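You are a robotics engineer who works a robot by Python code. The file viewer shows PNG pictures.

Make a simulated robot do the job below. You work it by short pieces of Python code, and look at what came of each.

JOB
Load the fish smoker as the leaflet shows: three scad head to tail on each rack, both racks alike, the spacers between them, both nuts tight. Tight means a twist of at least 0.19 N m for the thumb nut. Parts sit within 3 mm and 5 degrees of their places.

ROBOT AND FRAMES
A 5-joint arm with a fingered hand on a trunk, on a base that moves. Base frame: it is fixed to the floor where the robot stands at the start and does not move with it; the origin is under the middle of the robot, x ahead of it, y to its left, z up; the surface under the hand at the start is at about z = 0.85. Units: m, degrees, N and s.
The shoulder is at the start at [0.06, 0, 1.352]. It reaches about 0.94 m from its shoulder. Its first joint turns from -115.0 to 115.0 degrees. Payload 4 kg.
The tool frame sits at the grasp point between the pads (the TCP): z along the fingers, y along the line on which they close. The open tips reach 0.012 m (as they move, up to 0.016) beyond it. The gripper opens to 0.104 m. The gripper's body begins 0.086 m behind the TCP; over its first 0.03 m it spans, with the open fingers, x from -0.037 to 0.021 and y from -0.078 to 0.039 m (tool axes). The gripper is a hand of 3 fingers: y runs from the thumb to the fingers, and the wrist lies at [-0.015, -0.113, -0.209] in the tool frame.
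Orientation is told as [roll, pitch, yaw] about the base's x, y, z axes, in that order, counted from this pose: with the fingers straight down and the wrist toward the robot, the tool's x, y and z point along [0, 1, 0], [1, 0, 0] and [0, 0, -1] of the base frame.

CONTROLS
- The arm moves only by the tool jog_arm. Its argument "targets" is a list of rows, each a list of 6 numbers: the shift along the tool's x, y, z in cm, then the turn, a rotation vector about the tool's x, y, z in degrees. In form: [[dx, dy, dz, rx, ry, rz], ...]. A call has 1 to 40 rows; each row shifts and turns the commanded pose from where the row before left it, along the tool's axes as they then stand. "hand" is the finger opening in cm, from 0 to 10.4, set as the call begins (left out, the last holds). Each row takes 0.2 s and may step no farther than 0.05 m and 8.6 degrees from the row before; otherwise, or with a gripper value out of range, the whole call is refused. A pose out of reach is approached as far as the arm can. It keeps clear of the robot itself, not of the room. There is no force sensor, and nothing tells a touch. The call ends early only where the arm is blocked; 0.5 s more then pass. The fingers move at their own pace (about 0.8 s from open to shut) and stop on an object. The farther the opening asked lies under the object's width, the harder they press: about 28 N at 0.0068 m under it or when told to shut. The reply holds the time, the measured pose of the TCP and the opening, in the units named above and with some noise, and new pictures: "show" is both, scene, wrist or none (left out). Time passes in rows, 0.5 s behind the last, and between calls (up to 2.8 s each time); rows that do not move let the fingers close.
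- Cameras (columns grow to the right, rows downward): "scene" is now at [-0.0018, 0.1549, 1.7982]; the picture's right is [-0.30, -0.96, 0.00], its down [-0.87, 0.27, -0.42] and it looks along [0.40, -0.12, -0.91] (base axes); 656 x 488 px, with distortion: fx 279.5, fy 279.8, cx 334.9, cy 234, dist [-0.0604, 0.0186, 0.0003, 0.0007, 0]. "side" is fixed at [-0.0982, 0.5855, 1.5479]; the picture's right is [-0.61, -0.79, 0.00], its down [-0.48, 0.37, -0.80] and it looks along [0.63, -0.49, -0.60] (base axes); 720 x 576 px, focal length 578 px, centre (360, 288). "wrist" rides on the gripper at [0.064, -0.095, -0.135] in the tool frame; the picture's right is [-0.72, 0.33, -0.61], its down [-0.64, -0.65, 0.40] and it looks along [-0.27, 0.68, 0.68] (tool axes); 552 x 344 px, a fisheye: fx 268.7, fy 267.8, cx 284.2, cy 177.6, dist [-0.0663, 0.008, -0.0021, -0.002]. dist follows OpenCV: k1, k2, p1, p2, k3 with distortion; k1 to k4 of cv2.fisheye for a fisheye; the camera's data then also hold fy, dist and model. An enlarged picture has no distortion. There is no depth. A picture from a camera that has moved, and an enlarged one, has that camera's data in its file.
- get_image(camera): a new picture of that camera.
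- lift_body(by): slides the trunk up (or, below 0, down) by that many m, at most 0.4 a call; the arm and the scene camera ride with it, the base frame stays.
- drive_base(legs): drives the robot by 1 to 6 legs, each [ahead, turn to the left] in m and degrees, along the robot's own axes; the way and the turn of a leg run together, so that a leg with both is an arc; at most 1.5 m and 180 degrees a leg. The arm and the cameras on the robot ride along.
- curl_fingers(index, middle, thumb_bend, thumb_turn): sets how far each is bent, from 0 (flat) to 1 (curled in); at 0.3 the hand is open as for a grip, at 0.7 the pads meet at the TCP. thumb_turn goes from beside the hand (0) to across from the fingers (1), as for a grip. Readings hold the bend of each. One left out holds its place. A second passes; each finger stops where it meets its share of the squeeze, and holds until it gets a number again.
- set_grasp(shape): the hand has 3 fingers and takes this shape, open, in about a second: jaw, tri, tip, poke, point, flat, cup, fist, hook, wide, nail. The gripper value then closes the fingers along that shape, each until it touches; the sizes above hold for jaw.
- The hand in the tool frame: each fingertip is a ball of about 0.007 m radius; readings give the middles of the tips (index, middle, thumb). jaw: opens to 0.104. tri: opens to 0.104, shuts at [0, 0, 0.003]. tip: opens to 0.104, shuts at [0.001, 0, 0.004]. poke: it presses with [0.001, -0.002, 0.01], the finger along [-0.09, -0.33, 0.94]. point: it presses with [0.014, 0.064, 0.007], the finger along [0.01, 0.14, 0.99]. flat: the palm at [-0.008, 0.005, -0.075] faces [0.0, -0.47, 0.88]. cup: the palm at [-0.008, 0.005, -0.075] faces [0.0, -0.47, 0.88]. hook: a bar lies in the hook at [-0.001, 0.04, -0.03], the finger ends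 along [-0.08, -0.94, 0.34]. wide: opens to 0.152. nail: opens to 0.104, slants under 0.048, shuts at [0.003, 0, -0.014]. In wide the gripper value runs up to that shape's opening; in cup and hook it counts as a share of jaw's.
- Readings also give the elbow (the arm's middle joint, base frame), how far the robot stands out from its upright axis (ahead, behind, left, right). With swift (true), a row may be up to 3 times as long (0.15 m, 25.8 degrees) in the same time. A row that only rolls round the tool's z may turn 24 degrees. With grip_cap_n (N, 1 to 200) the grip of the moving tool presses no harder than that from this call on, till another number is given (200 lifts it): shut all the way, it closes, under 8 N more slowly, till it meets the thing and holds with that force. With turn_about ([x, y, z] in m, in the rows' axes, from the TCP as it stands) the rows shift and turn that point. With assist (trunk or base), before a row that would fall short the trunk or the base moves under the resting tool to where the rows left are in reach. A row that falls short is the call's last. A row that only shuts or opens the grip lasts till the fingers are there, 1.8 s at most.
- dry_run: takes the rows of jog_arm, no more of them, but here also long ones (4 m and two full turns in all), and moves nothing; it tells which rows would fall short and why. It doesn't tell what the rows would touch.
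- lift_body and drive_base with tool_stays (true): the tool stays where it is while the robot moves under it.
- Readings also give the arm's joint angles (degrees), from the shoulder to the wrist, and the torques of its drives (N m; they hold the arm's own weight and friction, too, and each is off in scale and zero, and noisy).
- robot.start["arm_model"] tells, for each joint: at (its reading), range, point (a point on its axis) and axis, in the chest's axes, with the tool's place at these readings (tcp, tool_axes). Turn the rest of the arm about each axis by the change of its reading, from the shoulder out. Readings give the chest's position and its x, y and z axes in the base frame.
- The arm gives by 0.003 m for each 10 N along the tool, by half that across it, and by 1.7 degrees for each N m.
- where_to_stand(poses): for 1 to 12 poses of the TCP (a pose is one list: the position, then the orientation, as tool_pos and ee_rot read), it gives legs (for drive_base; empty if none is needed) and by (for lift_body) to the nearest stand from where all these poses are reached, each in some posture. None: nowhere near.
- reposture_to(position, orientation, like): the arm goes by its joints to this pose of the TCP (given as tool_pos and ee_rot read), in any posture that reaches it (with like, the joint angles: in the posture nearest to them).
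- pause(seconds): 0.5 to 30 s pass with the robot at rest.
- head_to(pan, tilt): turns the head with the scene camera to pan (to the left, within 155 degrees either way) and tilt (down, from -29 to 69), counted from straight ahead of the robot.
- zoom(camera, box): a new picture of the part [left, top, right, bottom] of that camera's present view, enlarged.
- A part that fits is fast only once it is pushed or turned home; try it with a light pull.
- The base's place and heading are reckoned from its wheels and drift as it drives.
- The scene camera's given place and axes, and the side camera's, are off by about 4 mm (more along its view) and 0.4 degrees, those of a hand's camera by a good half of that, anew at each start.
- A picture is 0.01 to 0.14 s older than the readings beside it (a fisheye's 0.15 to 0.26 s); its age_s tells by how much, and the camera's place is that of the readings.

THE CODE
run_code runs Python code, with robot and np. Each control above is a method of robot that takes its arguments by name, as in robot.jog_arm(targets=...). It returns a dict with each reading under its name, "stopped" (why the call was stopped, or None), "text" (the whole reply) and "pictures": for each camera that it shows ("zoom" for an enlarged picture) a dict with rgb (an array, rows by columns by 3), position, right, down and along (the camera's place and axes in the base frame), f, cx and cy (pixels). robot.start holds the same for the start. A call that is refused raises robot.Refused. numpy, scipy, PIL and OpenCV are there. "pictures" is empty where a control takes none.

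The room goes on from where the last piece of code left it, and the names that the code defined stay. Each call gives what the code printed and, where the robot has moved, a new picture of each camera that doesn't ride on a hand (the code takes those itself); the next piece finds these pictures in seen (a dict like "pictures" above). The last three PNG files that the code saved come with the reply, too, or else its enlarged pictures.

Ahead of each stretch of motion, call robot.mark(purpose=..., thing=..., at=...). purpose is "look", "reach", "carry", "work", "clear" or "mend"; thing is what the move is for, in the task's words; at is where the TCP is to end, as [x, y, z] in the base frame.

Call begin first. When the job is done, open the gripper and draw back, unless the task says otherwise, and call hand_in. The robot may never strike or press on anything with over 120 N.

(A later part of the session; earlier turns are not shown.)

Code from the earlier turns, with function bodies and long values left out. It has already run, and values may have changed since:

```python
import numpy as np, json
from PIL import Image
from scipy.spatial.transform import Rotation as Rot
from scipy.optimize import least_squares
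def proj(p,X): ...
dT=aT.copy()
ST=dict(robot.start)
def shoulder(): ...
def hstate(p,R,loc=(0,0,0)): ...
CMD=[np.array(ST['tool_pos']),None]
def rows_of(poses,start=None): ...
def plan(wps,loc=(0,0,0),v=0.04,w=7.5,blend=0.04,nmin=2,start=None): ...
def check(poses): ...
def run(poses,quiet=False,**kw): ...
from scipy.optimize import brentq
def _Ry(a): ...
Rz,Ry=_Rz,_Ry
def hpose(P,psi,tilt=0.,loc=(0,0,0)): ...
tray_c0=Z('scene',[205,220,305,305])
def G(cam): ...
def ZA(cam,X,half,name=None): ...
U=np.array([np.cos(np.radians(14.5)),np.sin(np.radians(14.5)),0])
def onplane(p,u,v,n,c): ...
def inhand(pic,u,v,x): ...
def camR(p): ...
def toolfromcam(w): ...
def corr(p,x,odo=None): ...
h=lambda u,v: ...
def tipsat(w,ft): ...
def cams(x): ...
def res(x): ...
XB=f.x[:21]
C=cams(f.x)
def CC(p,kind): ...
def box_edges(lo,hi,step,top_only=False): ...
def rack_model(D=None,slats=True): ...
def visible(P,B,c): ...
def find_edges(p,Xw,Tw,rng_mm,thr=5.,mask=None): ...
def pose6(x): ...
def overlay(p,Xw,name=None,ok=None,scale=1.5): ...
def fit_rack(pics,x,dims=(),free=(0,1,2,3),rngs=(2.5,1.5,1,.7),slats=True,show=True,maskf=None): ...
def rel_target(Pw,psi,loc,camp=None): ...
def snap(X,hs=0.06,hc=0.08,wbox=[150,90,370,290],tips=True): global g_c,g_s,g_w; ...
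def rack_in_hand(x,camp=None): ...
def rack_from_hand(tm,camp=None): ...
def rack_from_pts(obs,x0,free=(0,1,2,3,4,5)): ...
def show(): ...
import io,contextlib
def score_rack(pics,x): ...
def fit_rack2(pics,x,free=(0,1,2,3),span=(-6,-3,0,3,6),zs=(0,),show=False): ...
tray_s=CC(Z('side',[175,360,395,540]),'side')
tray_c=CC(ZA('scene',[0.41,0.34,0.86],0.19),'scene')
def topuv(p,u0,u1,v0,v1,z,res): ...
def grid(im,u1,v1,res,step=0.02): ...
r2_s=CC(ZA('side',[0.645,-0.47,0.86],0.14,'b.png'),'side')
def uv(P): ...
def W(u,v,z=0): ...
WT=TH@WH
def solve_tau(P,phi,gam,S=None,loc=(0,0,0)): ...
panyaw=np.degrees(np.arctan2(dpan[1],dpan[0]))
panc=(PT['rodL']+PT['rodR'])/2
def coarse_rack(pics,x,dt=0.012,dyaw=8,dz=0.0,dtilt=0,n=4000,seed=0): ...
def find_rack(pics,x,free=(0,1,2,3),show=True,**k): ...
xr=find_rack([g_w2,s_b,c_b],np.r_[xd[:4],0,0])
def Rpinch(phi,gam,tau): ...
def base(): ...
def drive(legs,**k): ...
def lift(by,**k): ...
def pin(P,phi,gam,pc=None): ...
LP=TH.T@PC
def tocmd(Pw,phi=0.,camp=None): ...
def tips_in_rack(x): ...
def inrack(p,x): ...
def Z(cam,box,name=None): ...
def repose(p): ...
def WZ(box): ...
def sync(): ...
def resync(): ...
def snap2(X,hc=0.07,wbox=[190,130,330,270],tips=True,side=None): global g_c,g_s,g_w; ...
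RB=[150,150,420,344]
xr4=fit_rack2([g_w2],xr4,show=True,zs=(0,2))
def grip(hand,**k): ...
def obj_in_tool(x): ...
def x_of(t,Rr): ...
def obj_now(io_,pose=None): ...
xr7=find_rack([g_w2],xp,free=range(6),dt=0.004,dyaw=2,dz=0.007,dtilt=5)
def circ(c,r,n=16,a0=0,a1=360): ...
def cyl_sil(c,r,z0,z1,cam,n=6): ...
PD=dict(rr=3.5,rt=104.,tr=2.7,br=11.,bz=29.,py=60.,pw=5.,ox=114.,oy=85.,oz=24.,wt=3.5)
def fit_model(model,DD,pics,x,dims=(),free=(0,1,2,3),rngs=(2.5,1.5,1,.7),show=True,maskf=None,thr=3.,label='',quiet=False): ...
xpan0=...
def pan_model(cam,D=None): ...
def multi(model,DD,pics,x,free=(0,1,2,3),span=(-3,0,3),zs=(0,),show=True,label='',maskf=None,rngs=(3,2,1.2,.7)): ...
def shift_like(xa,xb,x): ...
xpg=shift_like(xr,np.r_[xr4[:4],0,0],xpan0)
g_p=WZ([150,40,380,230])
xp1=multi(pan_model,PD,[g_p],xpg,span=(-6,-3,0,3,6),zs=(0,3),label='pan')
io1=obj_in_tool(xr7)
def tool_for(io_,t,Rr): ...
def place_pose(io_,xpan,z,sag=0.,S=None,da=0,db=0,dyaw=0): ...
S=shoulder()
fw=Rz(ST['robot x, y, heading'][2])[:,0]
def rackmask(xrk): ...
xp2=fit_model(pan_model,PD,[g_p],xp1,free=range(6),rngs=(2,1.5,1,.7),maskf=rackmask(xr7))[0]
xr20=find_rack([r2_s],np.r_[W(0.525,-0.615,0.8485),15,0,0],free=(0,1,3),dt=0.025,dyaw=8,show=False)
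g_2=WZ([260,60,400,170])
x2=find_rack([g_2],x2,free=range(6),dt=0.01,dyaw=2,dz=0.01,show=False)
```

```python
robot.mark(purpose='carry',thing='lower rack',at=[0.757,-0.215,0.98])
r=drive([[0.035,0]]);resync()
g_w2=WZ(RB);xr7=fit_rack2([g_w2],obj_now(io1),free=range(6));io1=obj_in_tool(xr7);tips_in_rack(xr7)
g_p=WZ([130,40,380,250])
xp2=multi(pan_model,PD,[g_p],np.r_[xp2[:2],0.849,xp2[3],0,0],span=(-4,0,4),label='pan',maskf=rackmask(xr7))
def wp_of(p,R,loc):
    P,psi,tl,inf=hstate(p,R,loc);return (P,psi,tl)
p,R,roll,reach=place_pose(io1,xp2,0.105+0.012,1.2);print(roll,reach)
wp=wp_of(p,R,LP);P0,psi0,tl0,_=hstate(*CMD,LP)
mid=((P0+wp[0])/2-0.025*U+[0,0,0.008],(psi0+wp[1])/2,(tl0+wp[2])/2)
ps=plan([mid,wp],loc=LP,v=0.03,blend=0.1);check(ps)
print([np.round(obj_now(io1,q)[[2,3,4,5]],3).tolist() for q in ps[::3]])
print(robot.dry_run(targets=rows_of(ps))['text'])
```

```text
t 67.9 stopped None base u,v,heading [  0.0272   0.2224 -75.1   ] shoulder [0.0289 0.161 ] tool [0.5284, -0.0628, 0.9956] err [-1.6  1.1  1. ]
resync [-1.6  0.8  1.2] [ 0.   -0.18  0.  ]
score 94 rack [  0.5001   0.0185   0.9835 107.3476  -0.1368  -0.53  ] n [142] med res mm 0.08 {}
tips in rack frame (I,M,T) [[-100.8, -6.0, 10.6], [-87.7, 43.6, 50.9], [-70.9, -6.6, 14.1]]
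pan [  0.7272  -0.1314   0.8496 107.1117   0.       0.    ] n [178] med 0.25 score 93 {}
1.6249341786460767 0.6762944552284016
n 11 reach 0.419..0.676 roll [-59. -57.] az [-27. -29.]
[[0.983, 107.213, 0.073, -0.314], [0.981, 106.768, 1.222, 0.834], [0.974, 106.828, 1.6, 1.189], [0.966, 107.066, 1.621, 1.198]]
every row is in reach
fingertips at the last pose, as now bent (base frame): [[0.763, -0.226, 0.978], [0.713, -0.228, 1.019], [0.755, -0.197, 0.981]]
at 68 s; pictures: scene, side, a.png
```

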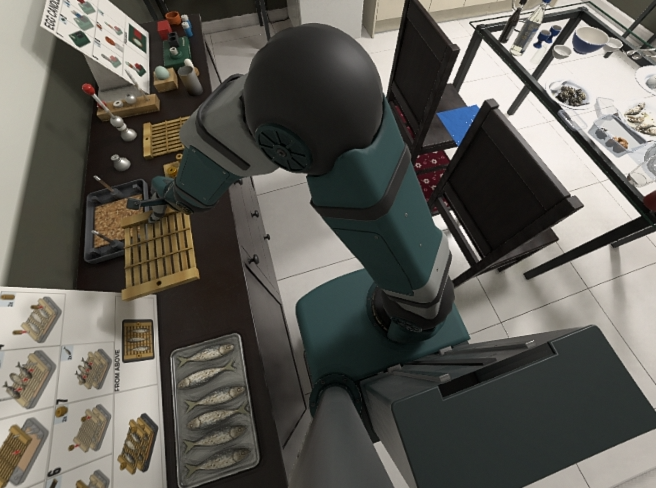

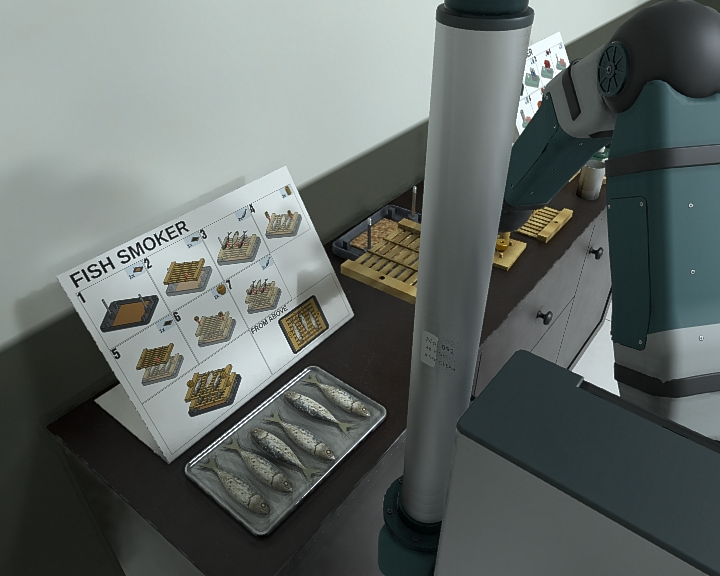

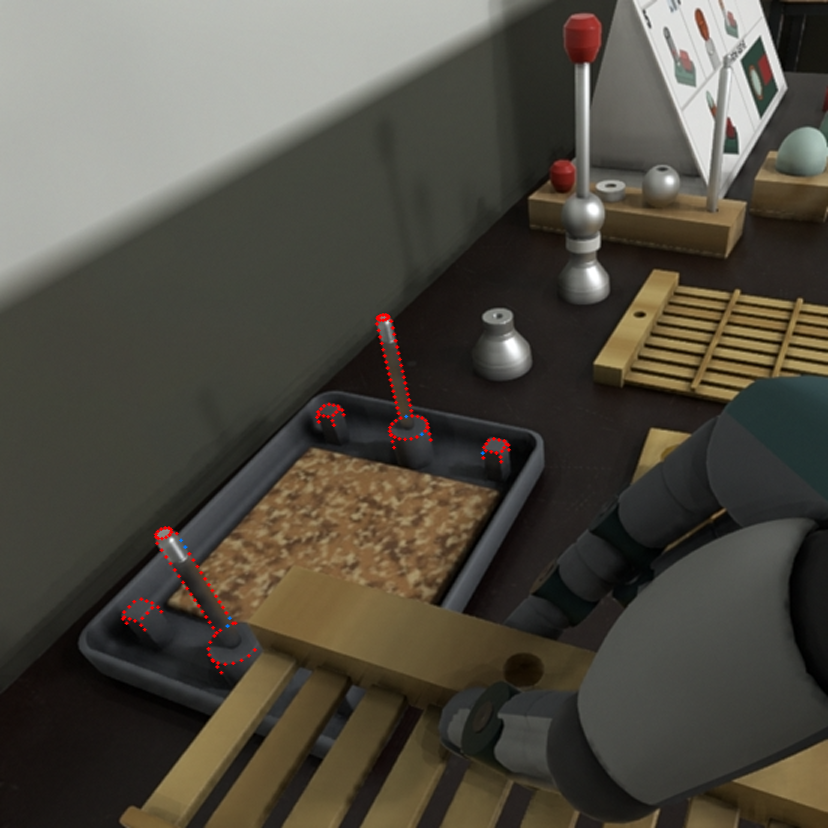

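```python
_run=run
def run(poses,dwell=2,**kw): return _run(list(poses)+[poses[-1]]*dwell,**kw)
r=run(ps);show()
g_w2=WZ(RB);xr8=find_rack([g_w2],obj_now(io1),free=range(6),dt=0.004,dyaw=4,dz=0.007,dtilt=4,show=False);tips_in_rack(xr8);print('pred',obj_now(io1))
Xc=np.r_[xp2[:2],0.93]
g_s=CC(ZA('side',Xc,0.14,'a.png'),'side');g_c=CC(ZA('scene',Xc,0.17,'b.png'),'scene');g_w=WZ([170,120,370,320]);Image.fromarray(g_w['rgb']).resize((900,900),Image.BICUBIC).save('c.png')
```

```text
t 70.6 stopped None pos [ 0.755  -0.213   0.9805] err mm [-0.3 -0.2  0.9] deg [ 0.2   0.05 -0.19] q [-46.5  67.2  40.2  21.9  56.8] chest [-0.0279, 0.2212, 1.1079]
70.6 [0.755, -0.213, 0.9805] [0.64, 1.0, 0.64, 1.0] [[0.9, 10.1, 11.4], [-9.1, 33.3, -48.8], [3.5, -13.9, -6.7]] [  0.36 -25.67  -9.61  -1.23   0.01]
score 111 rack [  0.7273  -0.1316   0.9648 107.017    1.5158   1.1411] n [145] med res mm 0.06 {}
tips in rack frame (I,M,T) [[-100.8, -6.0, 10.6], [-87.6, 43.5, 51.0], [-70.9, -6.6, 14.1]]
pred [  0.7271  -0.1316   0.9648 107.0947   1.6247   1.2002]
at 71 s; pictures: scene, side, a.png, b.png, c.png
```

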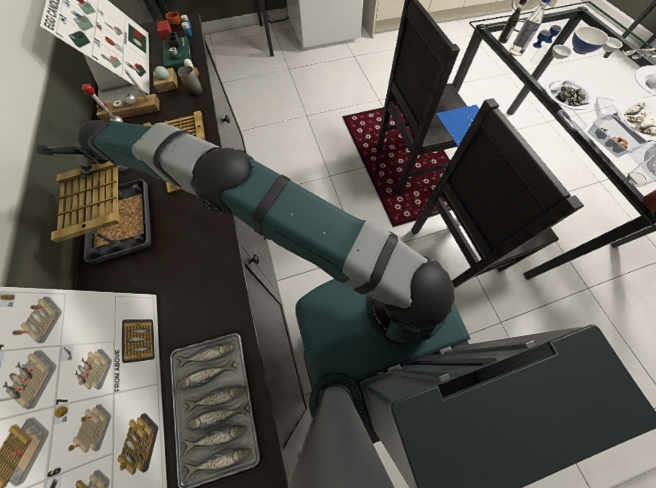

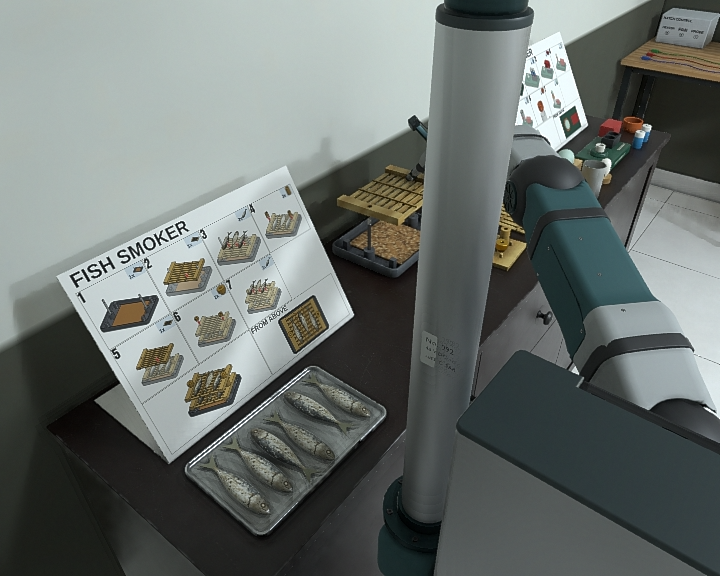

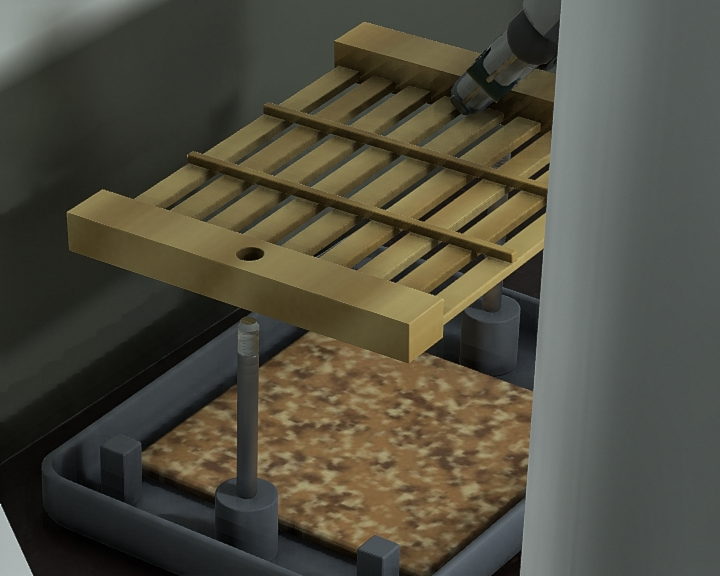

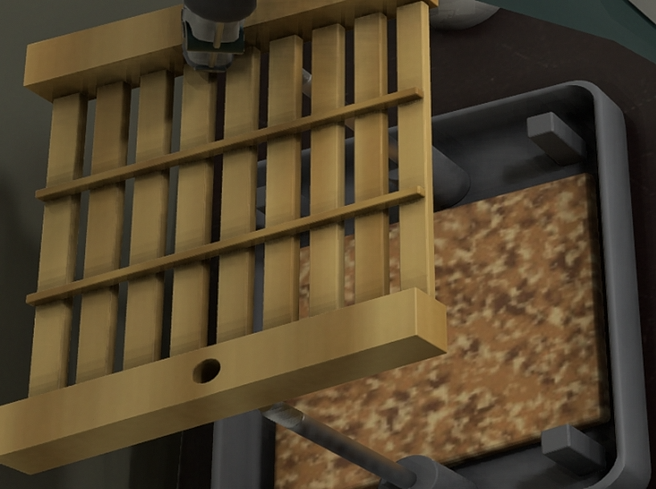

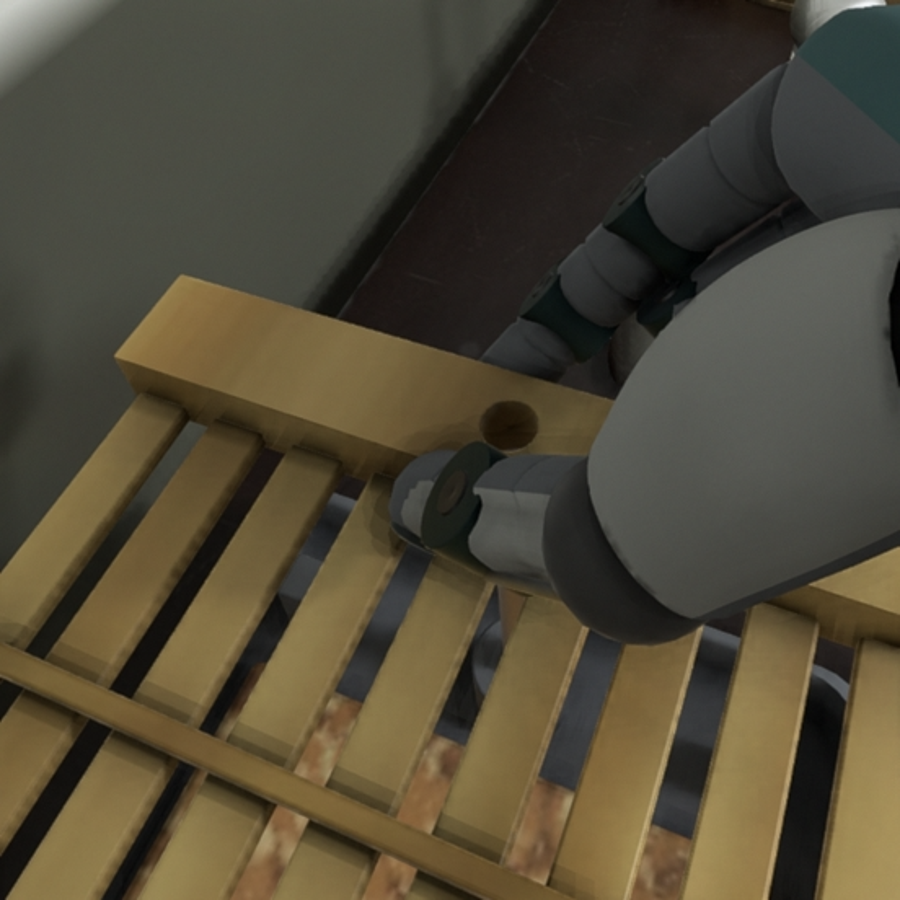

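```python
def rel_x(xa,xb):
    ta,Ra=pose6(xa);tb,Rb=pose6(xb);return x_of(Ra.T@(tb-ta),Ra.T@Rb)
def comp_x(xa,xrel):
    ta,Ra=pose6(xa);tb,Rb=pose6(xrel);return x_of(ta+Ra@tb,Ra@Rb)
def holes(xrel,label=''):
    t,R=pose6(xrel);o=[]
    for s in(-1,1): o.append(1000*(t+R@np.array([s*.087,0,0])-[s*.087,0,0]))
    print(label,'near(right) hole da,db,z',np.round(o[0],2),' far(left)',np.round(o[1],2),'yaw,roll,sag',np.round(xrel[3:],2));return o
def measure_rack_on_pan(xrel,xp,Xc=None,hs=0.15,hc=0.19,show=True,maskx=None):
    global g_s,g_c
    g_s=CC(ZA('side',np.r_[xpan0[:2],xpan0[2]+0.6*xrel[2]],hs),'side');g_c=CC(ZA('scene',np.r_[xp[:2],xp[2]+0.6*xrel[2]],hc),'scene')
    xs_=fit_model(pan_model,PD,[g_s],xpan0,free=(0,1,3),show=False,maskf=rackmask(comp_x(xpan0,xrel)),label='pan side',rngs=(1.5,1,.7))[0]
    xc_=multi(pan_model,PD,[g_c],xp,free=(0,1,2,3),span=(-4,0,4),show=False,label='pan scene',maskf=rackmask(comp_x(xp,xrel)))
    qs,qc=inrack(g_s,xs_),inrack(g_c,xc_)
    x=find_rack([qs,qc],xrel,free=range(6),dt=0.004,dyaw=1.5,dz=0.003,dtilt=1,show=False)
    if show:
        for q,nm in((qs,'a'),(qc,'b')):
            t,R=pose6(x);P,T,B=rack_model();m=visible(P,B,R.T@(q['position']-t));overlay(q,np.vstack([P[m]@R.T+t,pan_model(q['position'])[0]]),nm+'.png')
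    holes(x,'joint')
    for q,nm in((qs,'side'),(qc,'scene')):
        with contextlib.redirect_stdout(io.StringIO()): xx=fit_rack([q],x,free=(0,1,3),show=False,rngs=(1,.7))[0]
        holes(xx,nm)
    return x,xc_
xrel=rel_x(xp2,xr8);holes(xrel,'wrist')
xrel2,xpc=measure_rack_on_pan(xrel,xp2)
```

```text
wrist near(right) hole da,db,z [ -0.13   0.09 116.95]  far(left) [ -0.17  -0.15 113.49] yaw,roll,sag [-0.09  1.52  1.14]
pan side [  0.7305  -0.1389   0.8485 106.1622   0.       0.    ] n [113] med 0.13 score 79 {}
pan scene [  0.7282  -0.1276   0.8521 107.2031   0.       0.    ] n [98] med 0.14 score 66 {}
score 373 rack [-0.0009  0.0013  0.1173 -0.2128  1.6741  0.7631] n [240, 270] med res mm 0.11 {}
joint near(right) hole da,db,z [ -0.88   1.63 118.48]  far(left) [ -0.89   1.02 116.16] yaw,roll,sag [-0.21  1.67  0.76]
side near(right) hole da,db,z [ -0.78   1.51 118.48]  far(left) [ -0.8    0.93 116.16] yaw,roll,sag [-0.2   1.67  0.76]
scene near(right) hole da,db,z [ -0.92   1.66 118.48]  far(left) [ -0.93   1.06 116.16] yaw,roll,sag [-0.21  1.67  0.76]
at 71 s; pictures: a.png, b.png
```

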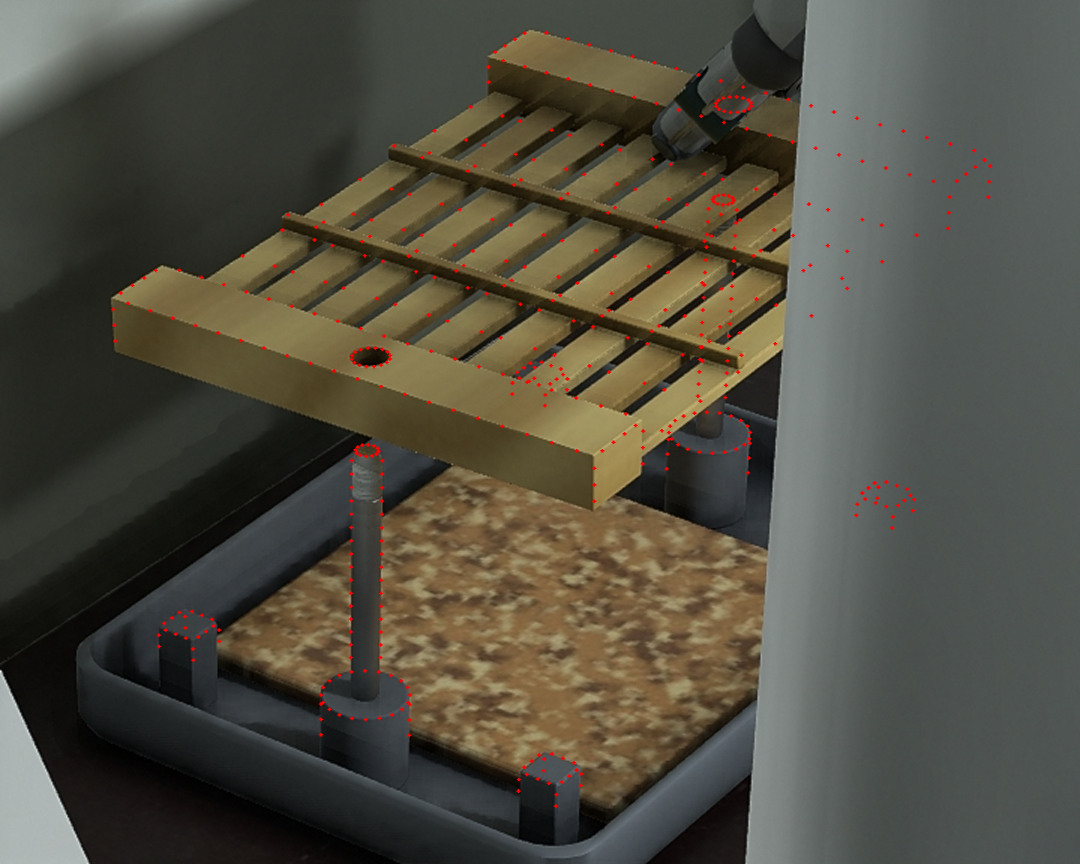

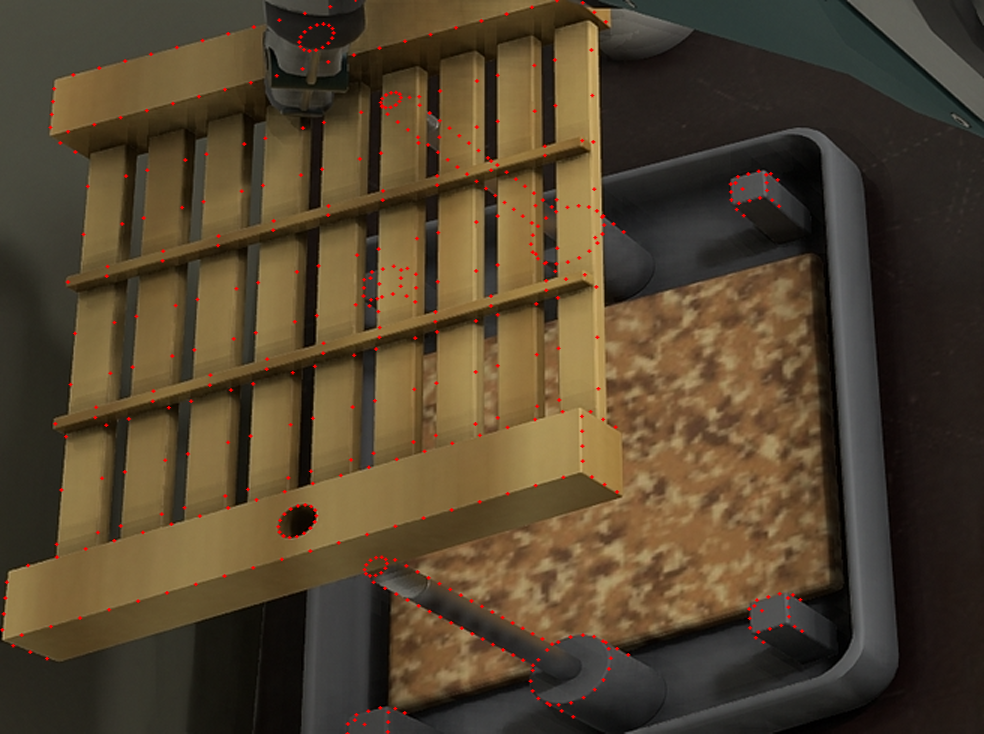

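```python
io1=obj_in_tool(xr8)
xp3=comp_x(xr8,x_of(*(lambda t,R:(-R.T@t,R.T))(*pose6(xrel2))));print('pan in command frame',xp3)
xp3[4:]=0;t,R=pose6(xr8);H=t+R@np.array([-.087,0,0]);o=holes(xrel2)[0]
xp3[:3]=H-Rz(xp3[3])@(o/1000+[-.087,0,0])
p,R,roll,reach=place_pose(io1,xp3,0.105+0.005,1.1);print(roll,reach,1000*(p-CMD[0]))
r=run(plan([wp_of(p,R,LP)],loc=LP,v=0.006));show()
xrel3,xpc=measure_rack_on_pan(rel_x(xp3,obj_now(io1)),xpc)
```

```text
pan in command frame [  0.7288  -0.131    0.8475 107.2363  -0.1569   0.3786]
 near(right) hole da,db,z [ -0.88   1.63 118.48]  far(left) [ -0.89   1.02 116.16] yaw,roll,sag [-0.21  1.67  0.76]
1.70753185165568 0.6772720134340514 [ 1.2452  1.2268 -8.4836]
t 71.8 stopped None pos [ 0.7578 -0.2102  0.9713] err mm [1.3 1.4 0.2] deg [ 0.22 -0.14 -0.29] q [-46.6  67.8  40.4  21.   56.9] chest [-0.0278, 0.2213, 1.1079]
71.8 [0.7578, -0.2102, 0.9713] [0.64, 1.0, 0.64, 1.0] [[0.9, 10.1, 11.4], [-9.1, 33.3, -48.8], [3.5, -13.9, -6.7]] [  0.84 -25.55  -9.96  -1.1   -0.03]
pan side [  0.7304  -0.1389   0.8485 106.1266   0.       0.    ] n [102] med 0.16 score 67 {}
pan scene [  0.7282  -0.1275   0.852  107.2143   0.       0.    ] n [101] med 0.16 score 64 {}
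score 366 rack [ 0.0005 -0.0003  0.1085 -0.1018  1.5711  0.7716] n [244, 273] med res mm 0.12 {}
joint near(right) hole da,db,z [  0.55  -0.15 109.7 ]  far(left) [  0.53  -0.42 107.35] yaw,roll,sag [-0.1   1.57  0.77]
side near(right) hole da,db,z [  0.66  -0.28 109.7 ]  far(left) [  0.64  -0.62 107.35] yaw,roll,sag [-0.12  1.57  0.77]
scene near(right) hole da,db,z [  0.5   -0.08 109.7 ]  far(left) [  0.49  -0.36 107.35] yaw,roll,sag [-0.1   1.57  0.77]
at 72 s; pictures: scene, side, a.png, b.png
```

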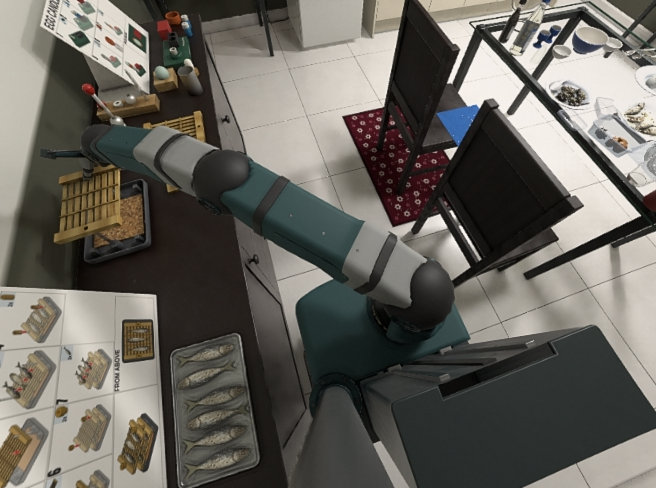

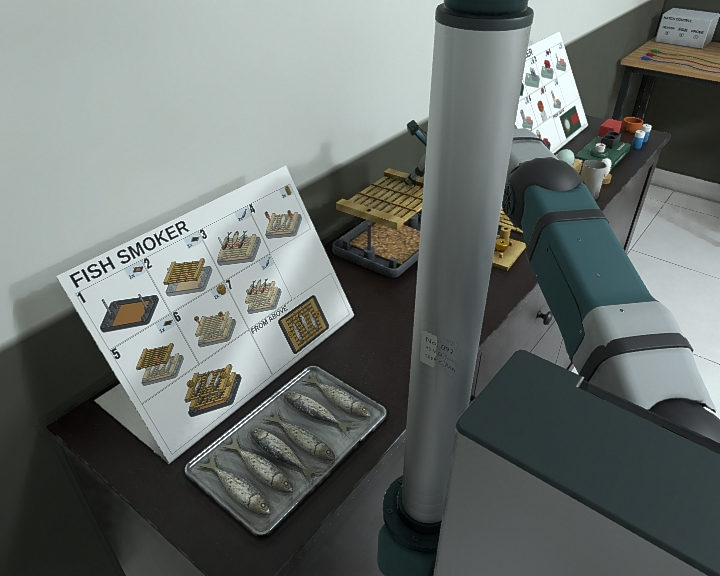

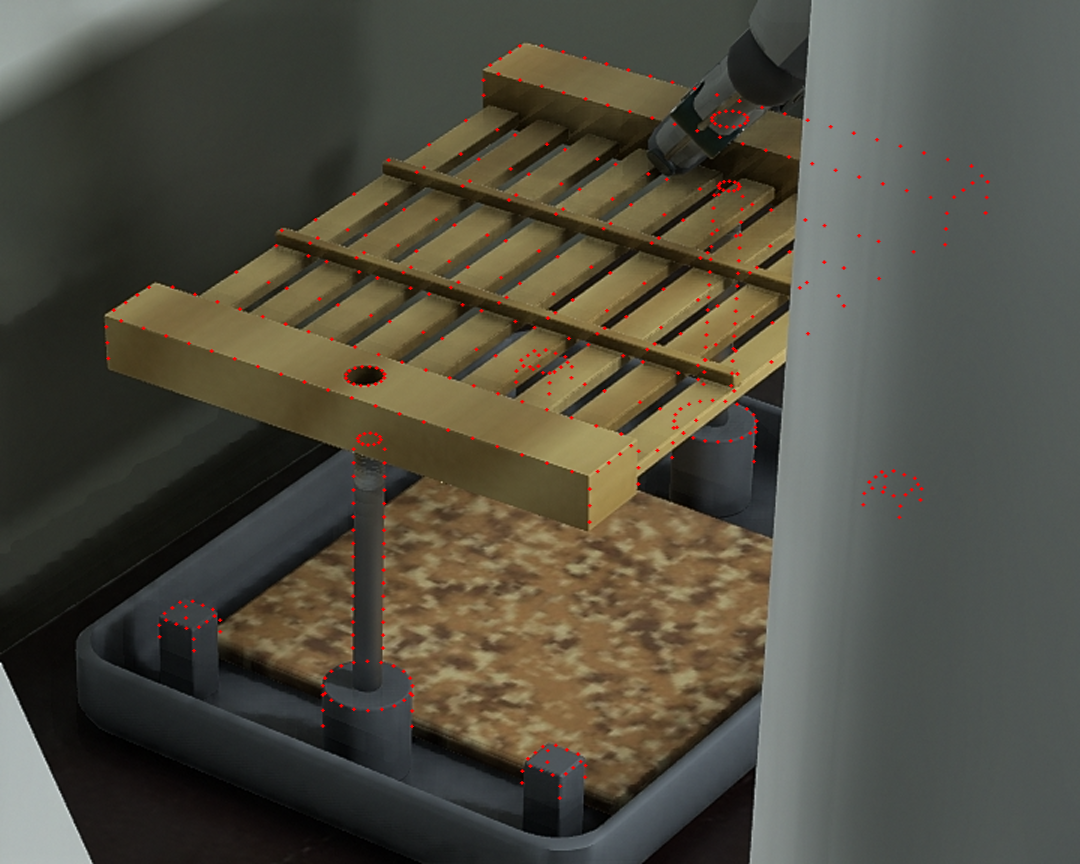

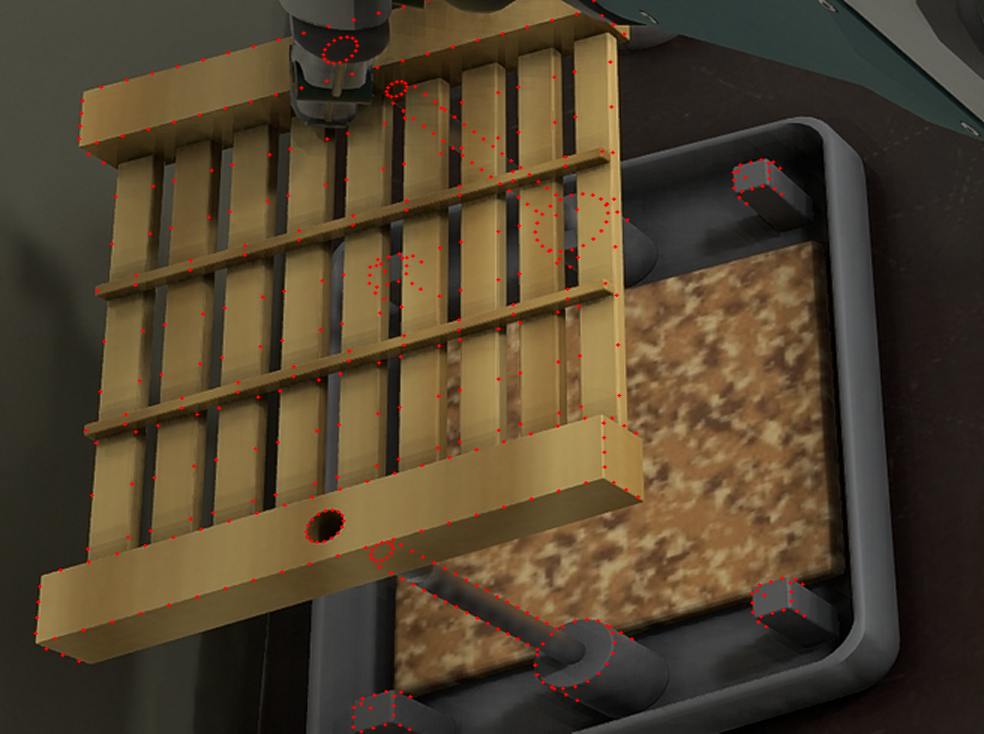

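```python
p,R,roll,reach=place_pose(io1,xp3,0.096,1.1,da=-0.0004,db=0.0001)
r=run(plan([wp_of(p,R,LP)],loc=LP,v=0.004));show()
xrel4,xpc=measure_rack_on_pan(rel_x(xp3,obj_now(io1)),xpc)
```

```text
t 73.5 stopped None pos [ 0.7566 -0.2115  0.9579] err mm [0.  0.5 0.8] deg [ 0.23 -0.2  -0.29] q [-46.6  69.   40.4  19.9  56.8] chest [-0.0278, 0.2213, 1.1079]
73.5 [0.7566, -0.2115, 0.9579] [0.64, 1.0, 0.64, 1.0] [[0.9, 10.1, 11.4], [-9.1, 33.3, -48.8], [3.5, -13.9, -6.7]] [  1.32 -25.33  -9.83  -1.28  -0.03]
pan side [  0.7305  -0.1389   0.8485 106.1845   0.       0.    ] n [83] med 0.17 score 55 {}
pan scene [  0.7282  -0.1276   0.8521 107.1933   0.       0.    ] n [95] med 0.18 score 60 {}
score 385 rack [-0.0003  0.0004  0.0946  0.119   1.739   0.8263] n [242, 278] med res mm 0.11 {}
joint near(right) hole da,db,z [-0.25  0.17 95.89]  far(left) [-0.27  0.57 93.39] yaw,roll,sag [0.12 1.74 0.83]
side near(right) hole da,db,z [-0.18  0.18 95.89]  far(left) [-0.2   0.41 93.39] yaw,roll,sag [0.06 1.74 0.83]
scene near(right) hole da,db,z [-0.27  0.18 95.89]  far(left) [-0.29  0.59 93.39] yaw,roll,sag [0.12 1.74 0.83]
at 74 s; pictures: scene, side, a.png, b.png
```

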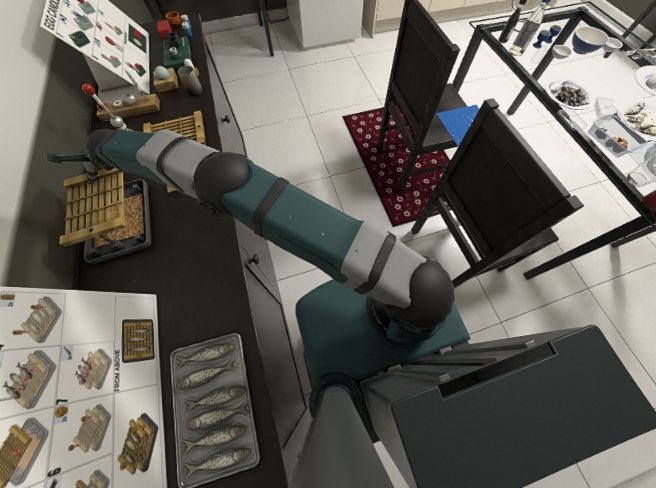

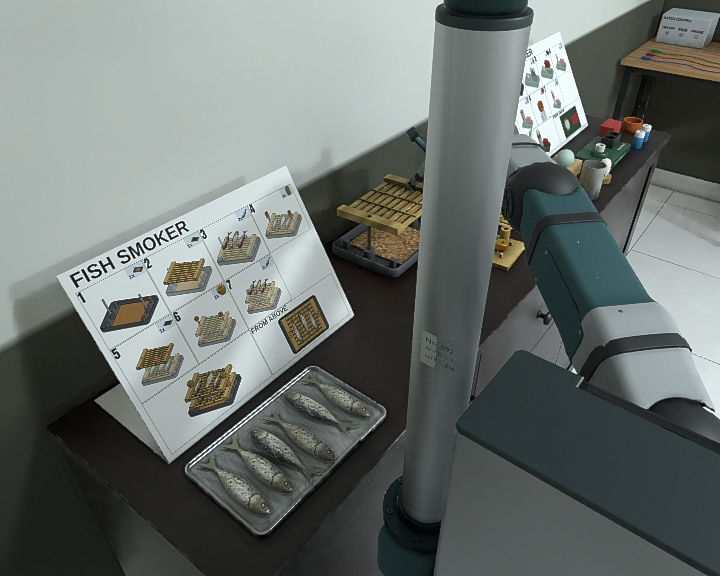

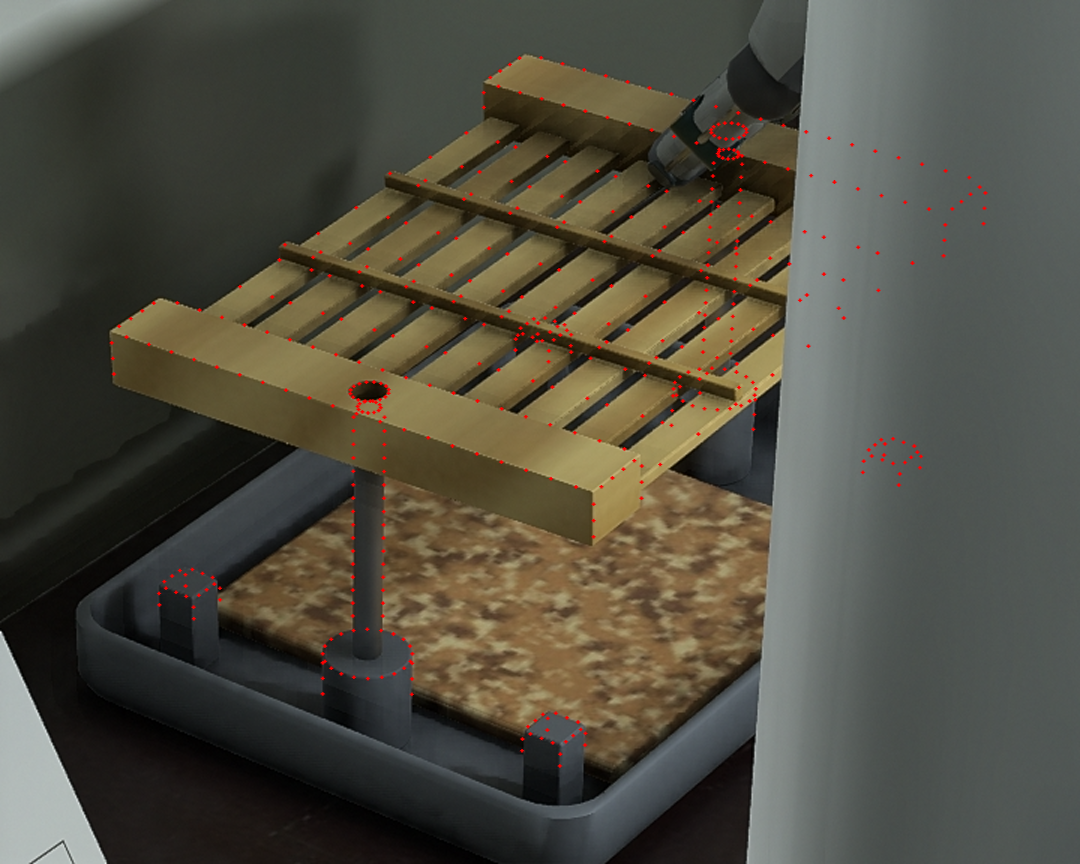

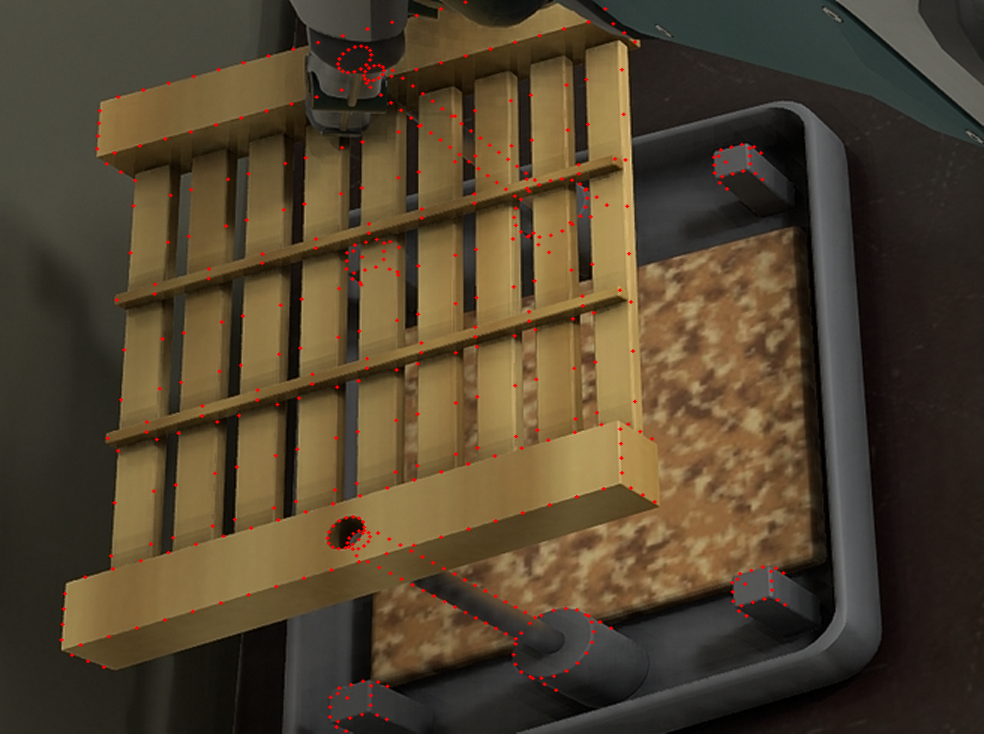

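```python
robot.mark(purpose='carry',thing='lower rack',at=[0.757,-0.212,0.892])
p,R,roll,reach=place_pose(io1,xp3,0.0305,0.7,da=-0.0002,db=0.0)
r=run(plan([wp_of(p,R,LP)],loc=LP,v=0.012),dwell=1);show()
xrel5,xpc=measure_rack_on_pan(rel_x(xp3,obj_now(io1)),xpc)
```

```text
t 75.4 stopped None pos [ 0.7559 -0.2123  0.8935] err mm [-0.8 -0.5  1.9] deg [-0.05 -0.34 -0.07] q [-46.6  75.9  37.4  16.3  56.6] chest [-0.028, 0.2214, 1.108]
75.4 [0.7559, -0.2123, 0.8935] [0.64, 1.0, 0.64, 1.0] [[0.9, 10.1, 11.4], [-9.1, 33.3, -48.8], [3.5, -13.9, -6.7]] [  1.32 -25.37  -9.16  -1.18  -0.07]
pan side [  0.7309  -0.1392   0.8485 106.3491   0.       0.    ] n [76] med 0.13 score 56 {}
pan scene [  0.7298  -0.1285   0.8451 107.3066   0.       0.    ] n [63] med 0.10 score 43 {}
score 193 rack [-0.0099 -0.0067  0.0234 -0.2307  1.0139  0.3284] n [193, 191] med res mm 0.22 {}
joint near(right) hole da,db,z [-9.88 -6.4  23.91]  far(left) [-9.88 -7.09 22.91] yaw,roll,sag [-0.23  1.01  0.33]
side near(right) hole da,db,z [-9.86 -6.19 23.91]  far(left) [-9.87 -7.14 22.91] yaw,roll,sag [-0.32  1.01  0.33]
scene near(right) hole da,db,z [-9.86 -6.75 23.91]  far(left) [-9.87 -6.88 22.91] yaw,roll,sag [-0.04  1.01  0.33]
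at 75 s; pictures: scene, side, a.png, b.png
```

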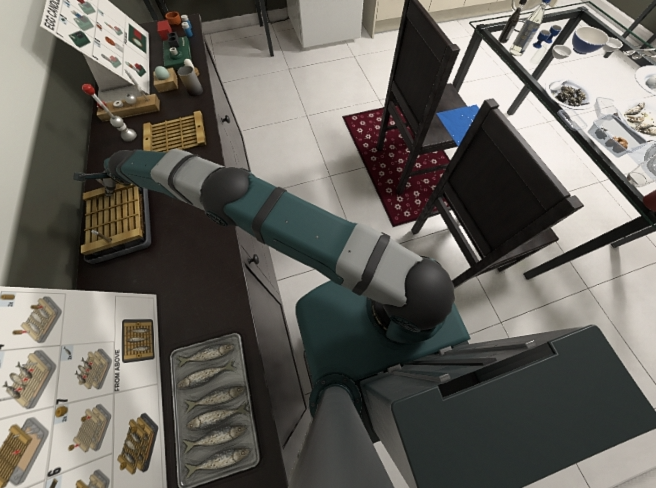

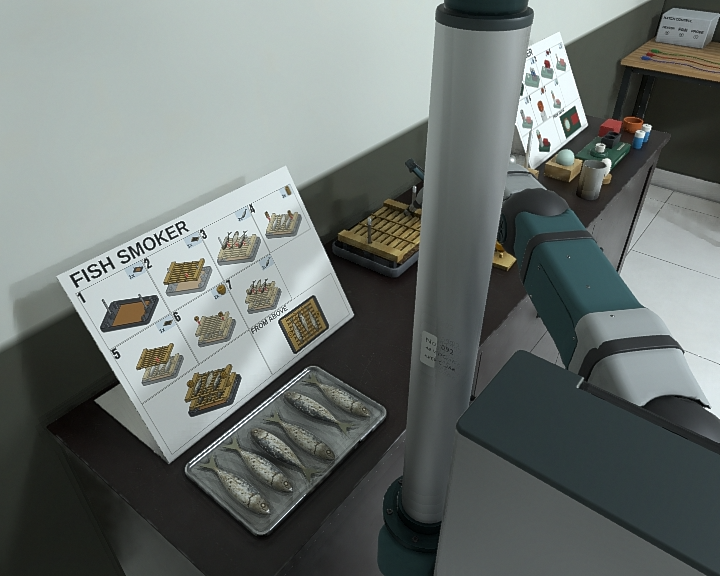

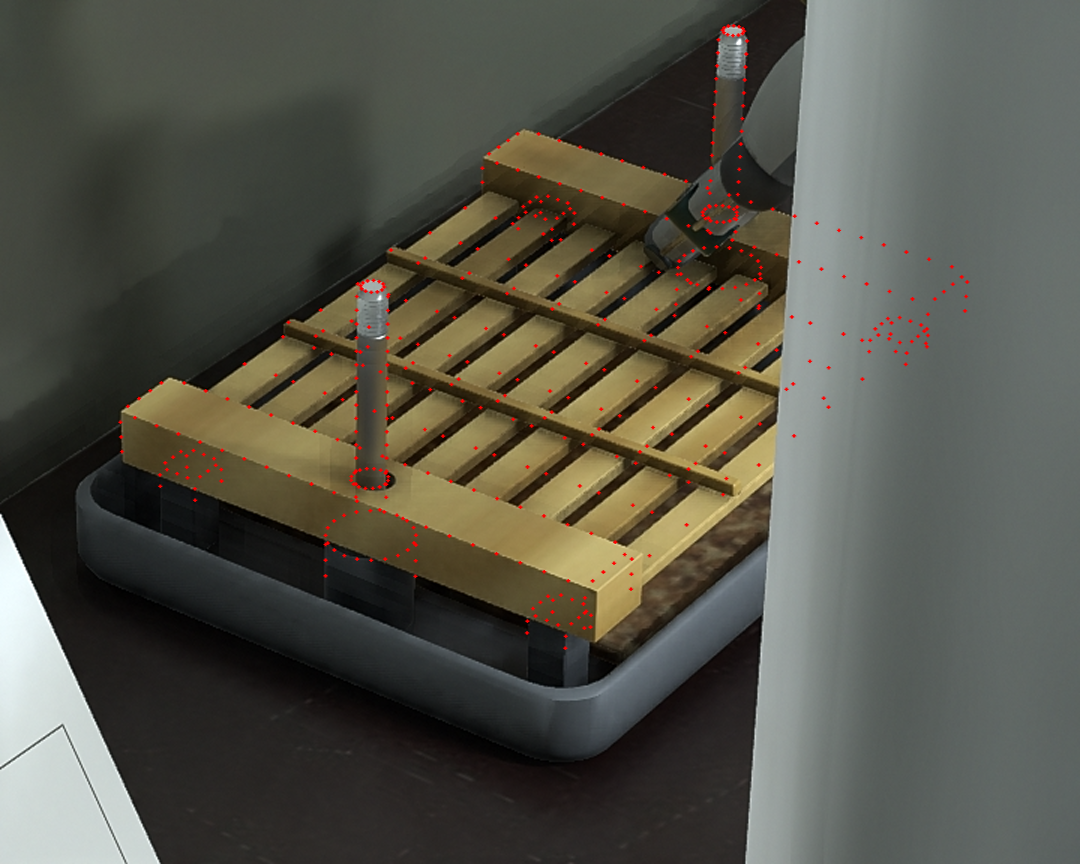

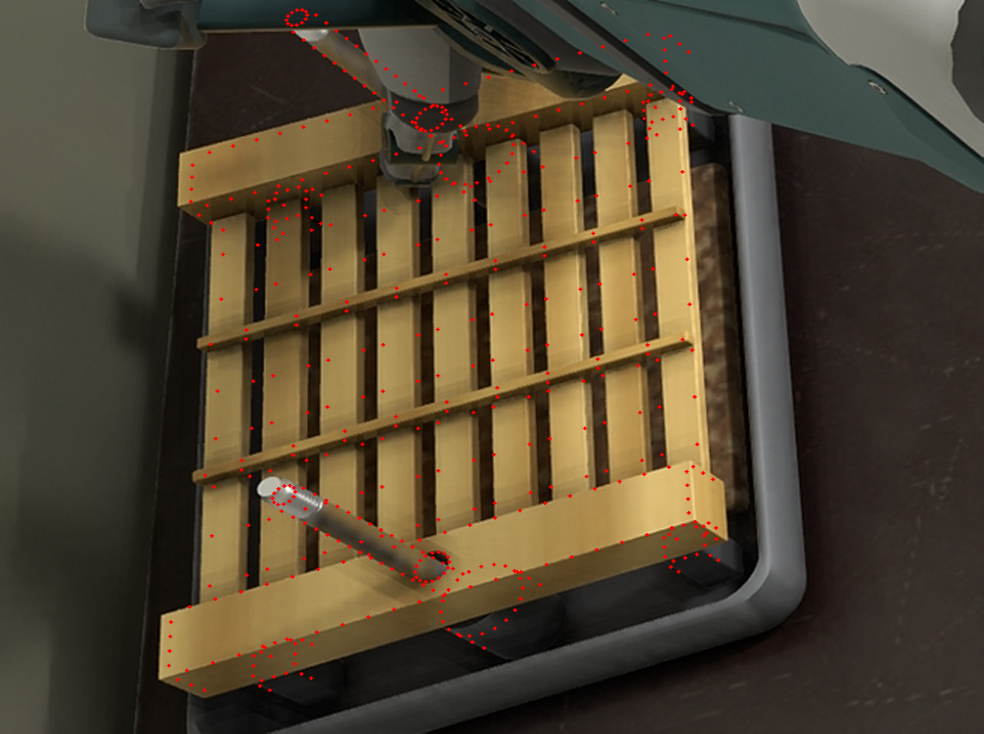

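```python
robot.mark(purpose='clear',thing='lower rack',at=[0.68,-0.19,0.98])
r=grip(3.4)
P,psi,tl,_=hstate(*CMD,LP);zt=CMD[1][:,2]
ps=plan([(P-zt*0.035+[0,0,0.004],psi,tl),(P-zt*0.09+[0,0,0.035],psi,tl)],loc=LP,v=0.025);check(ps)
r=run(ps);show()
from scipy.interpolate import PchipInterpolator
FSX=np.array([-66,-64.5,-60,-50,-40,-30,-18,-10,0,10,20,30,40,46.])
FD=dict(k=.6,w2=6.,w3=9.8,w4=11.8,w5=13.,w6=13.4,w7=13.2,w8=12.4,w9=10.8,w10=8.3,w11=5.3,w12=2.8,tx=66.,ty=12.7,tn=56.5,n0=-66.)
def fish_model(cam,D=None):
    D=D or FD;cam=cam*1000;xs=FSX.copy();xs[0]=D['n0'];xs[1]=D['n0']+1.5
    w=PchipInterpolator(xs,[0.6,3.]+[D['w%d'%i] for i in range(2,13)]+[2.2]);k=D['k']
    s=np.r_[D['n0']+np.array([.3,1,2,3.5]),np.linspace(-60,43,36)];P=[];T=[]
    def pts(s,sg):
        ww=w(s);c=(ww-w(s,1)*(s-cam[0]))/np.hypot(cam[1],cam[2]/k);th=np.arctan2(cam[2]/k,cam[1])+sg*np.arccos(np.clip(c,-1,1))
        return np.stack([s,ww*np.cos(th),k*ww*np.sin(th)],1),np.abs(c)<.97
    for sg in(-1,1):
        a,ok=pts(s,sg);b,_=pts(s+.05,sg);t=b-a;t/=np.linalg.norm(t,axis=1)[:,None]
        a[~ok]=[0,0,-1e4];P+=list(a);T+=list(t)
        for A,B_,n in(([46.5,sg*2.8,0],[D['tx'],sg*D['ty'],0],8),([D['tn'],0,0],[D['tx'],sg*D['ty'],0],7)):
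            A=np.array(A);B_=np.array(B_)
            for f in np.linspace(.12,.85,n): P.append(A+f*(B_-A));T.append((B_-A)/np.linalg.norm(B_-A))
    return np.array(P)/1000,np.array(T),np.zeros((0,2,3))
# first guesses from the top view: (u,v of middle, heading of nose->tail)
FG=[(0.474,0.3285,-0.8),(0.474,0.286,-1.),(0.462,0.2505,178.8),(0.461,0.212,-0.7),(0.4745,0.162,183.2),(0.470,0.117,-1.2)]
FX=[]
tray_c1=corr(tray_c0,XB[6:12],XB[18:21])
for i,(u_,v_,a) in enumerate(FG):
    x=np.r_[W(u_,v_,0.861),14.5+a,0,0]
    x,D,_=fit_model(fish_model,FD,[tray_s,tray_c,tray_c1],x,dims=('k','w4','w6','w8','w10','tx','ty','tn','n0') if i in(3,4,5) else (),show=(i==5),label='fish%d'%(i+1),rngs=(2,1.5,1,.7));FX.append(x)
```

```text
t 76.7 width 0.0387 tips [[0.9, 24.1, 4.1], [-9.4, -4.3, -48.2], [1.5, -26.7, 2.9]] pos [0.7572, -0.2125, 0.8946] [  2.06 -22.6   -7.88  -0.18  -0.29]
n 7 reach 0.645..0.677 roll [-56. -53.] az [-29. -32.]
t 79.5 stopped None pos [ 0.7035 -0.2338  0.9959] err mm [-0.1  0.4  0.2] deg [-0.21  0.02  0.13] q [-43.5  56.6  57.4  15.8  53.4] chest [-0.0279, 0.2213, 1.1079]
79.5 [0.7035, -0.2338, 0.9959] [0.57, 0.93, 0.57, 1.0] [[0.9, 16.8, 17.8], [-9.4, 25.6, -41.1], [-0.3, -21.4, -12.5]] [  0.65 -22.63  -9.42  -0.92  -0.08]
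fish1 [ 0.3759  0.4361  0.8614 13.1199  0.      0.    ] n [106, 108, 107] med 0.32 score 136 {}
fish2 [ 0.3855  0.395   0.8615 13.3072  0.      0.    ] n [107, 107, 107] med 0.28 score 145 {}
fish3 [  0.3839   0.3577   0.8615 193.2334   0.       0.    ] n [110, 107, 109] med 0.22 score 174 {}
fish4 [ 0.3918  0.32    0.8612 13.9773  0.      0.    ] n [110, 109, 109] med 0.18 score 200 {'k': 0.78, 'w4': 11.71, 'w6': 13.5, 'w8': 12.53, 'w10': 8.33, 'tx': 68.68, 'ty': 14.19, 'tn': 57.78, 'n0': -64.75}
fish5 [  0.4188   0.2755   0.8615 198.1432   0.       0.    ] n [110, 109, 110] med 0.16 score 196 {'k': 0.72, 'w4': 11.48, 'w6': 13.21, 'w8': 12.49, 'w10': 8.4, 'tx': 69.02, 'ty': 14.07, 'tn': 57.01, 'n0': -65.19}
fish6 [ 0.423   0.2305  0.8623 13.4611  0.      0.    ] n [108, 109, 108] med 0.22 score 169 {'k': 0.31, 'w4': 11.75, 'w6': 13.73, 'w8': 12.64, 'w10': 8.23, 'tx': 69.13, 'ty': 14.16, 'tn': 57.01, 'n0': -63.95}
at 79 s; pictures: scene, side, a.png, b.png, c.png
```

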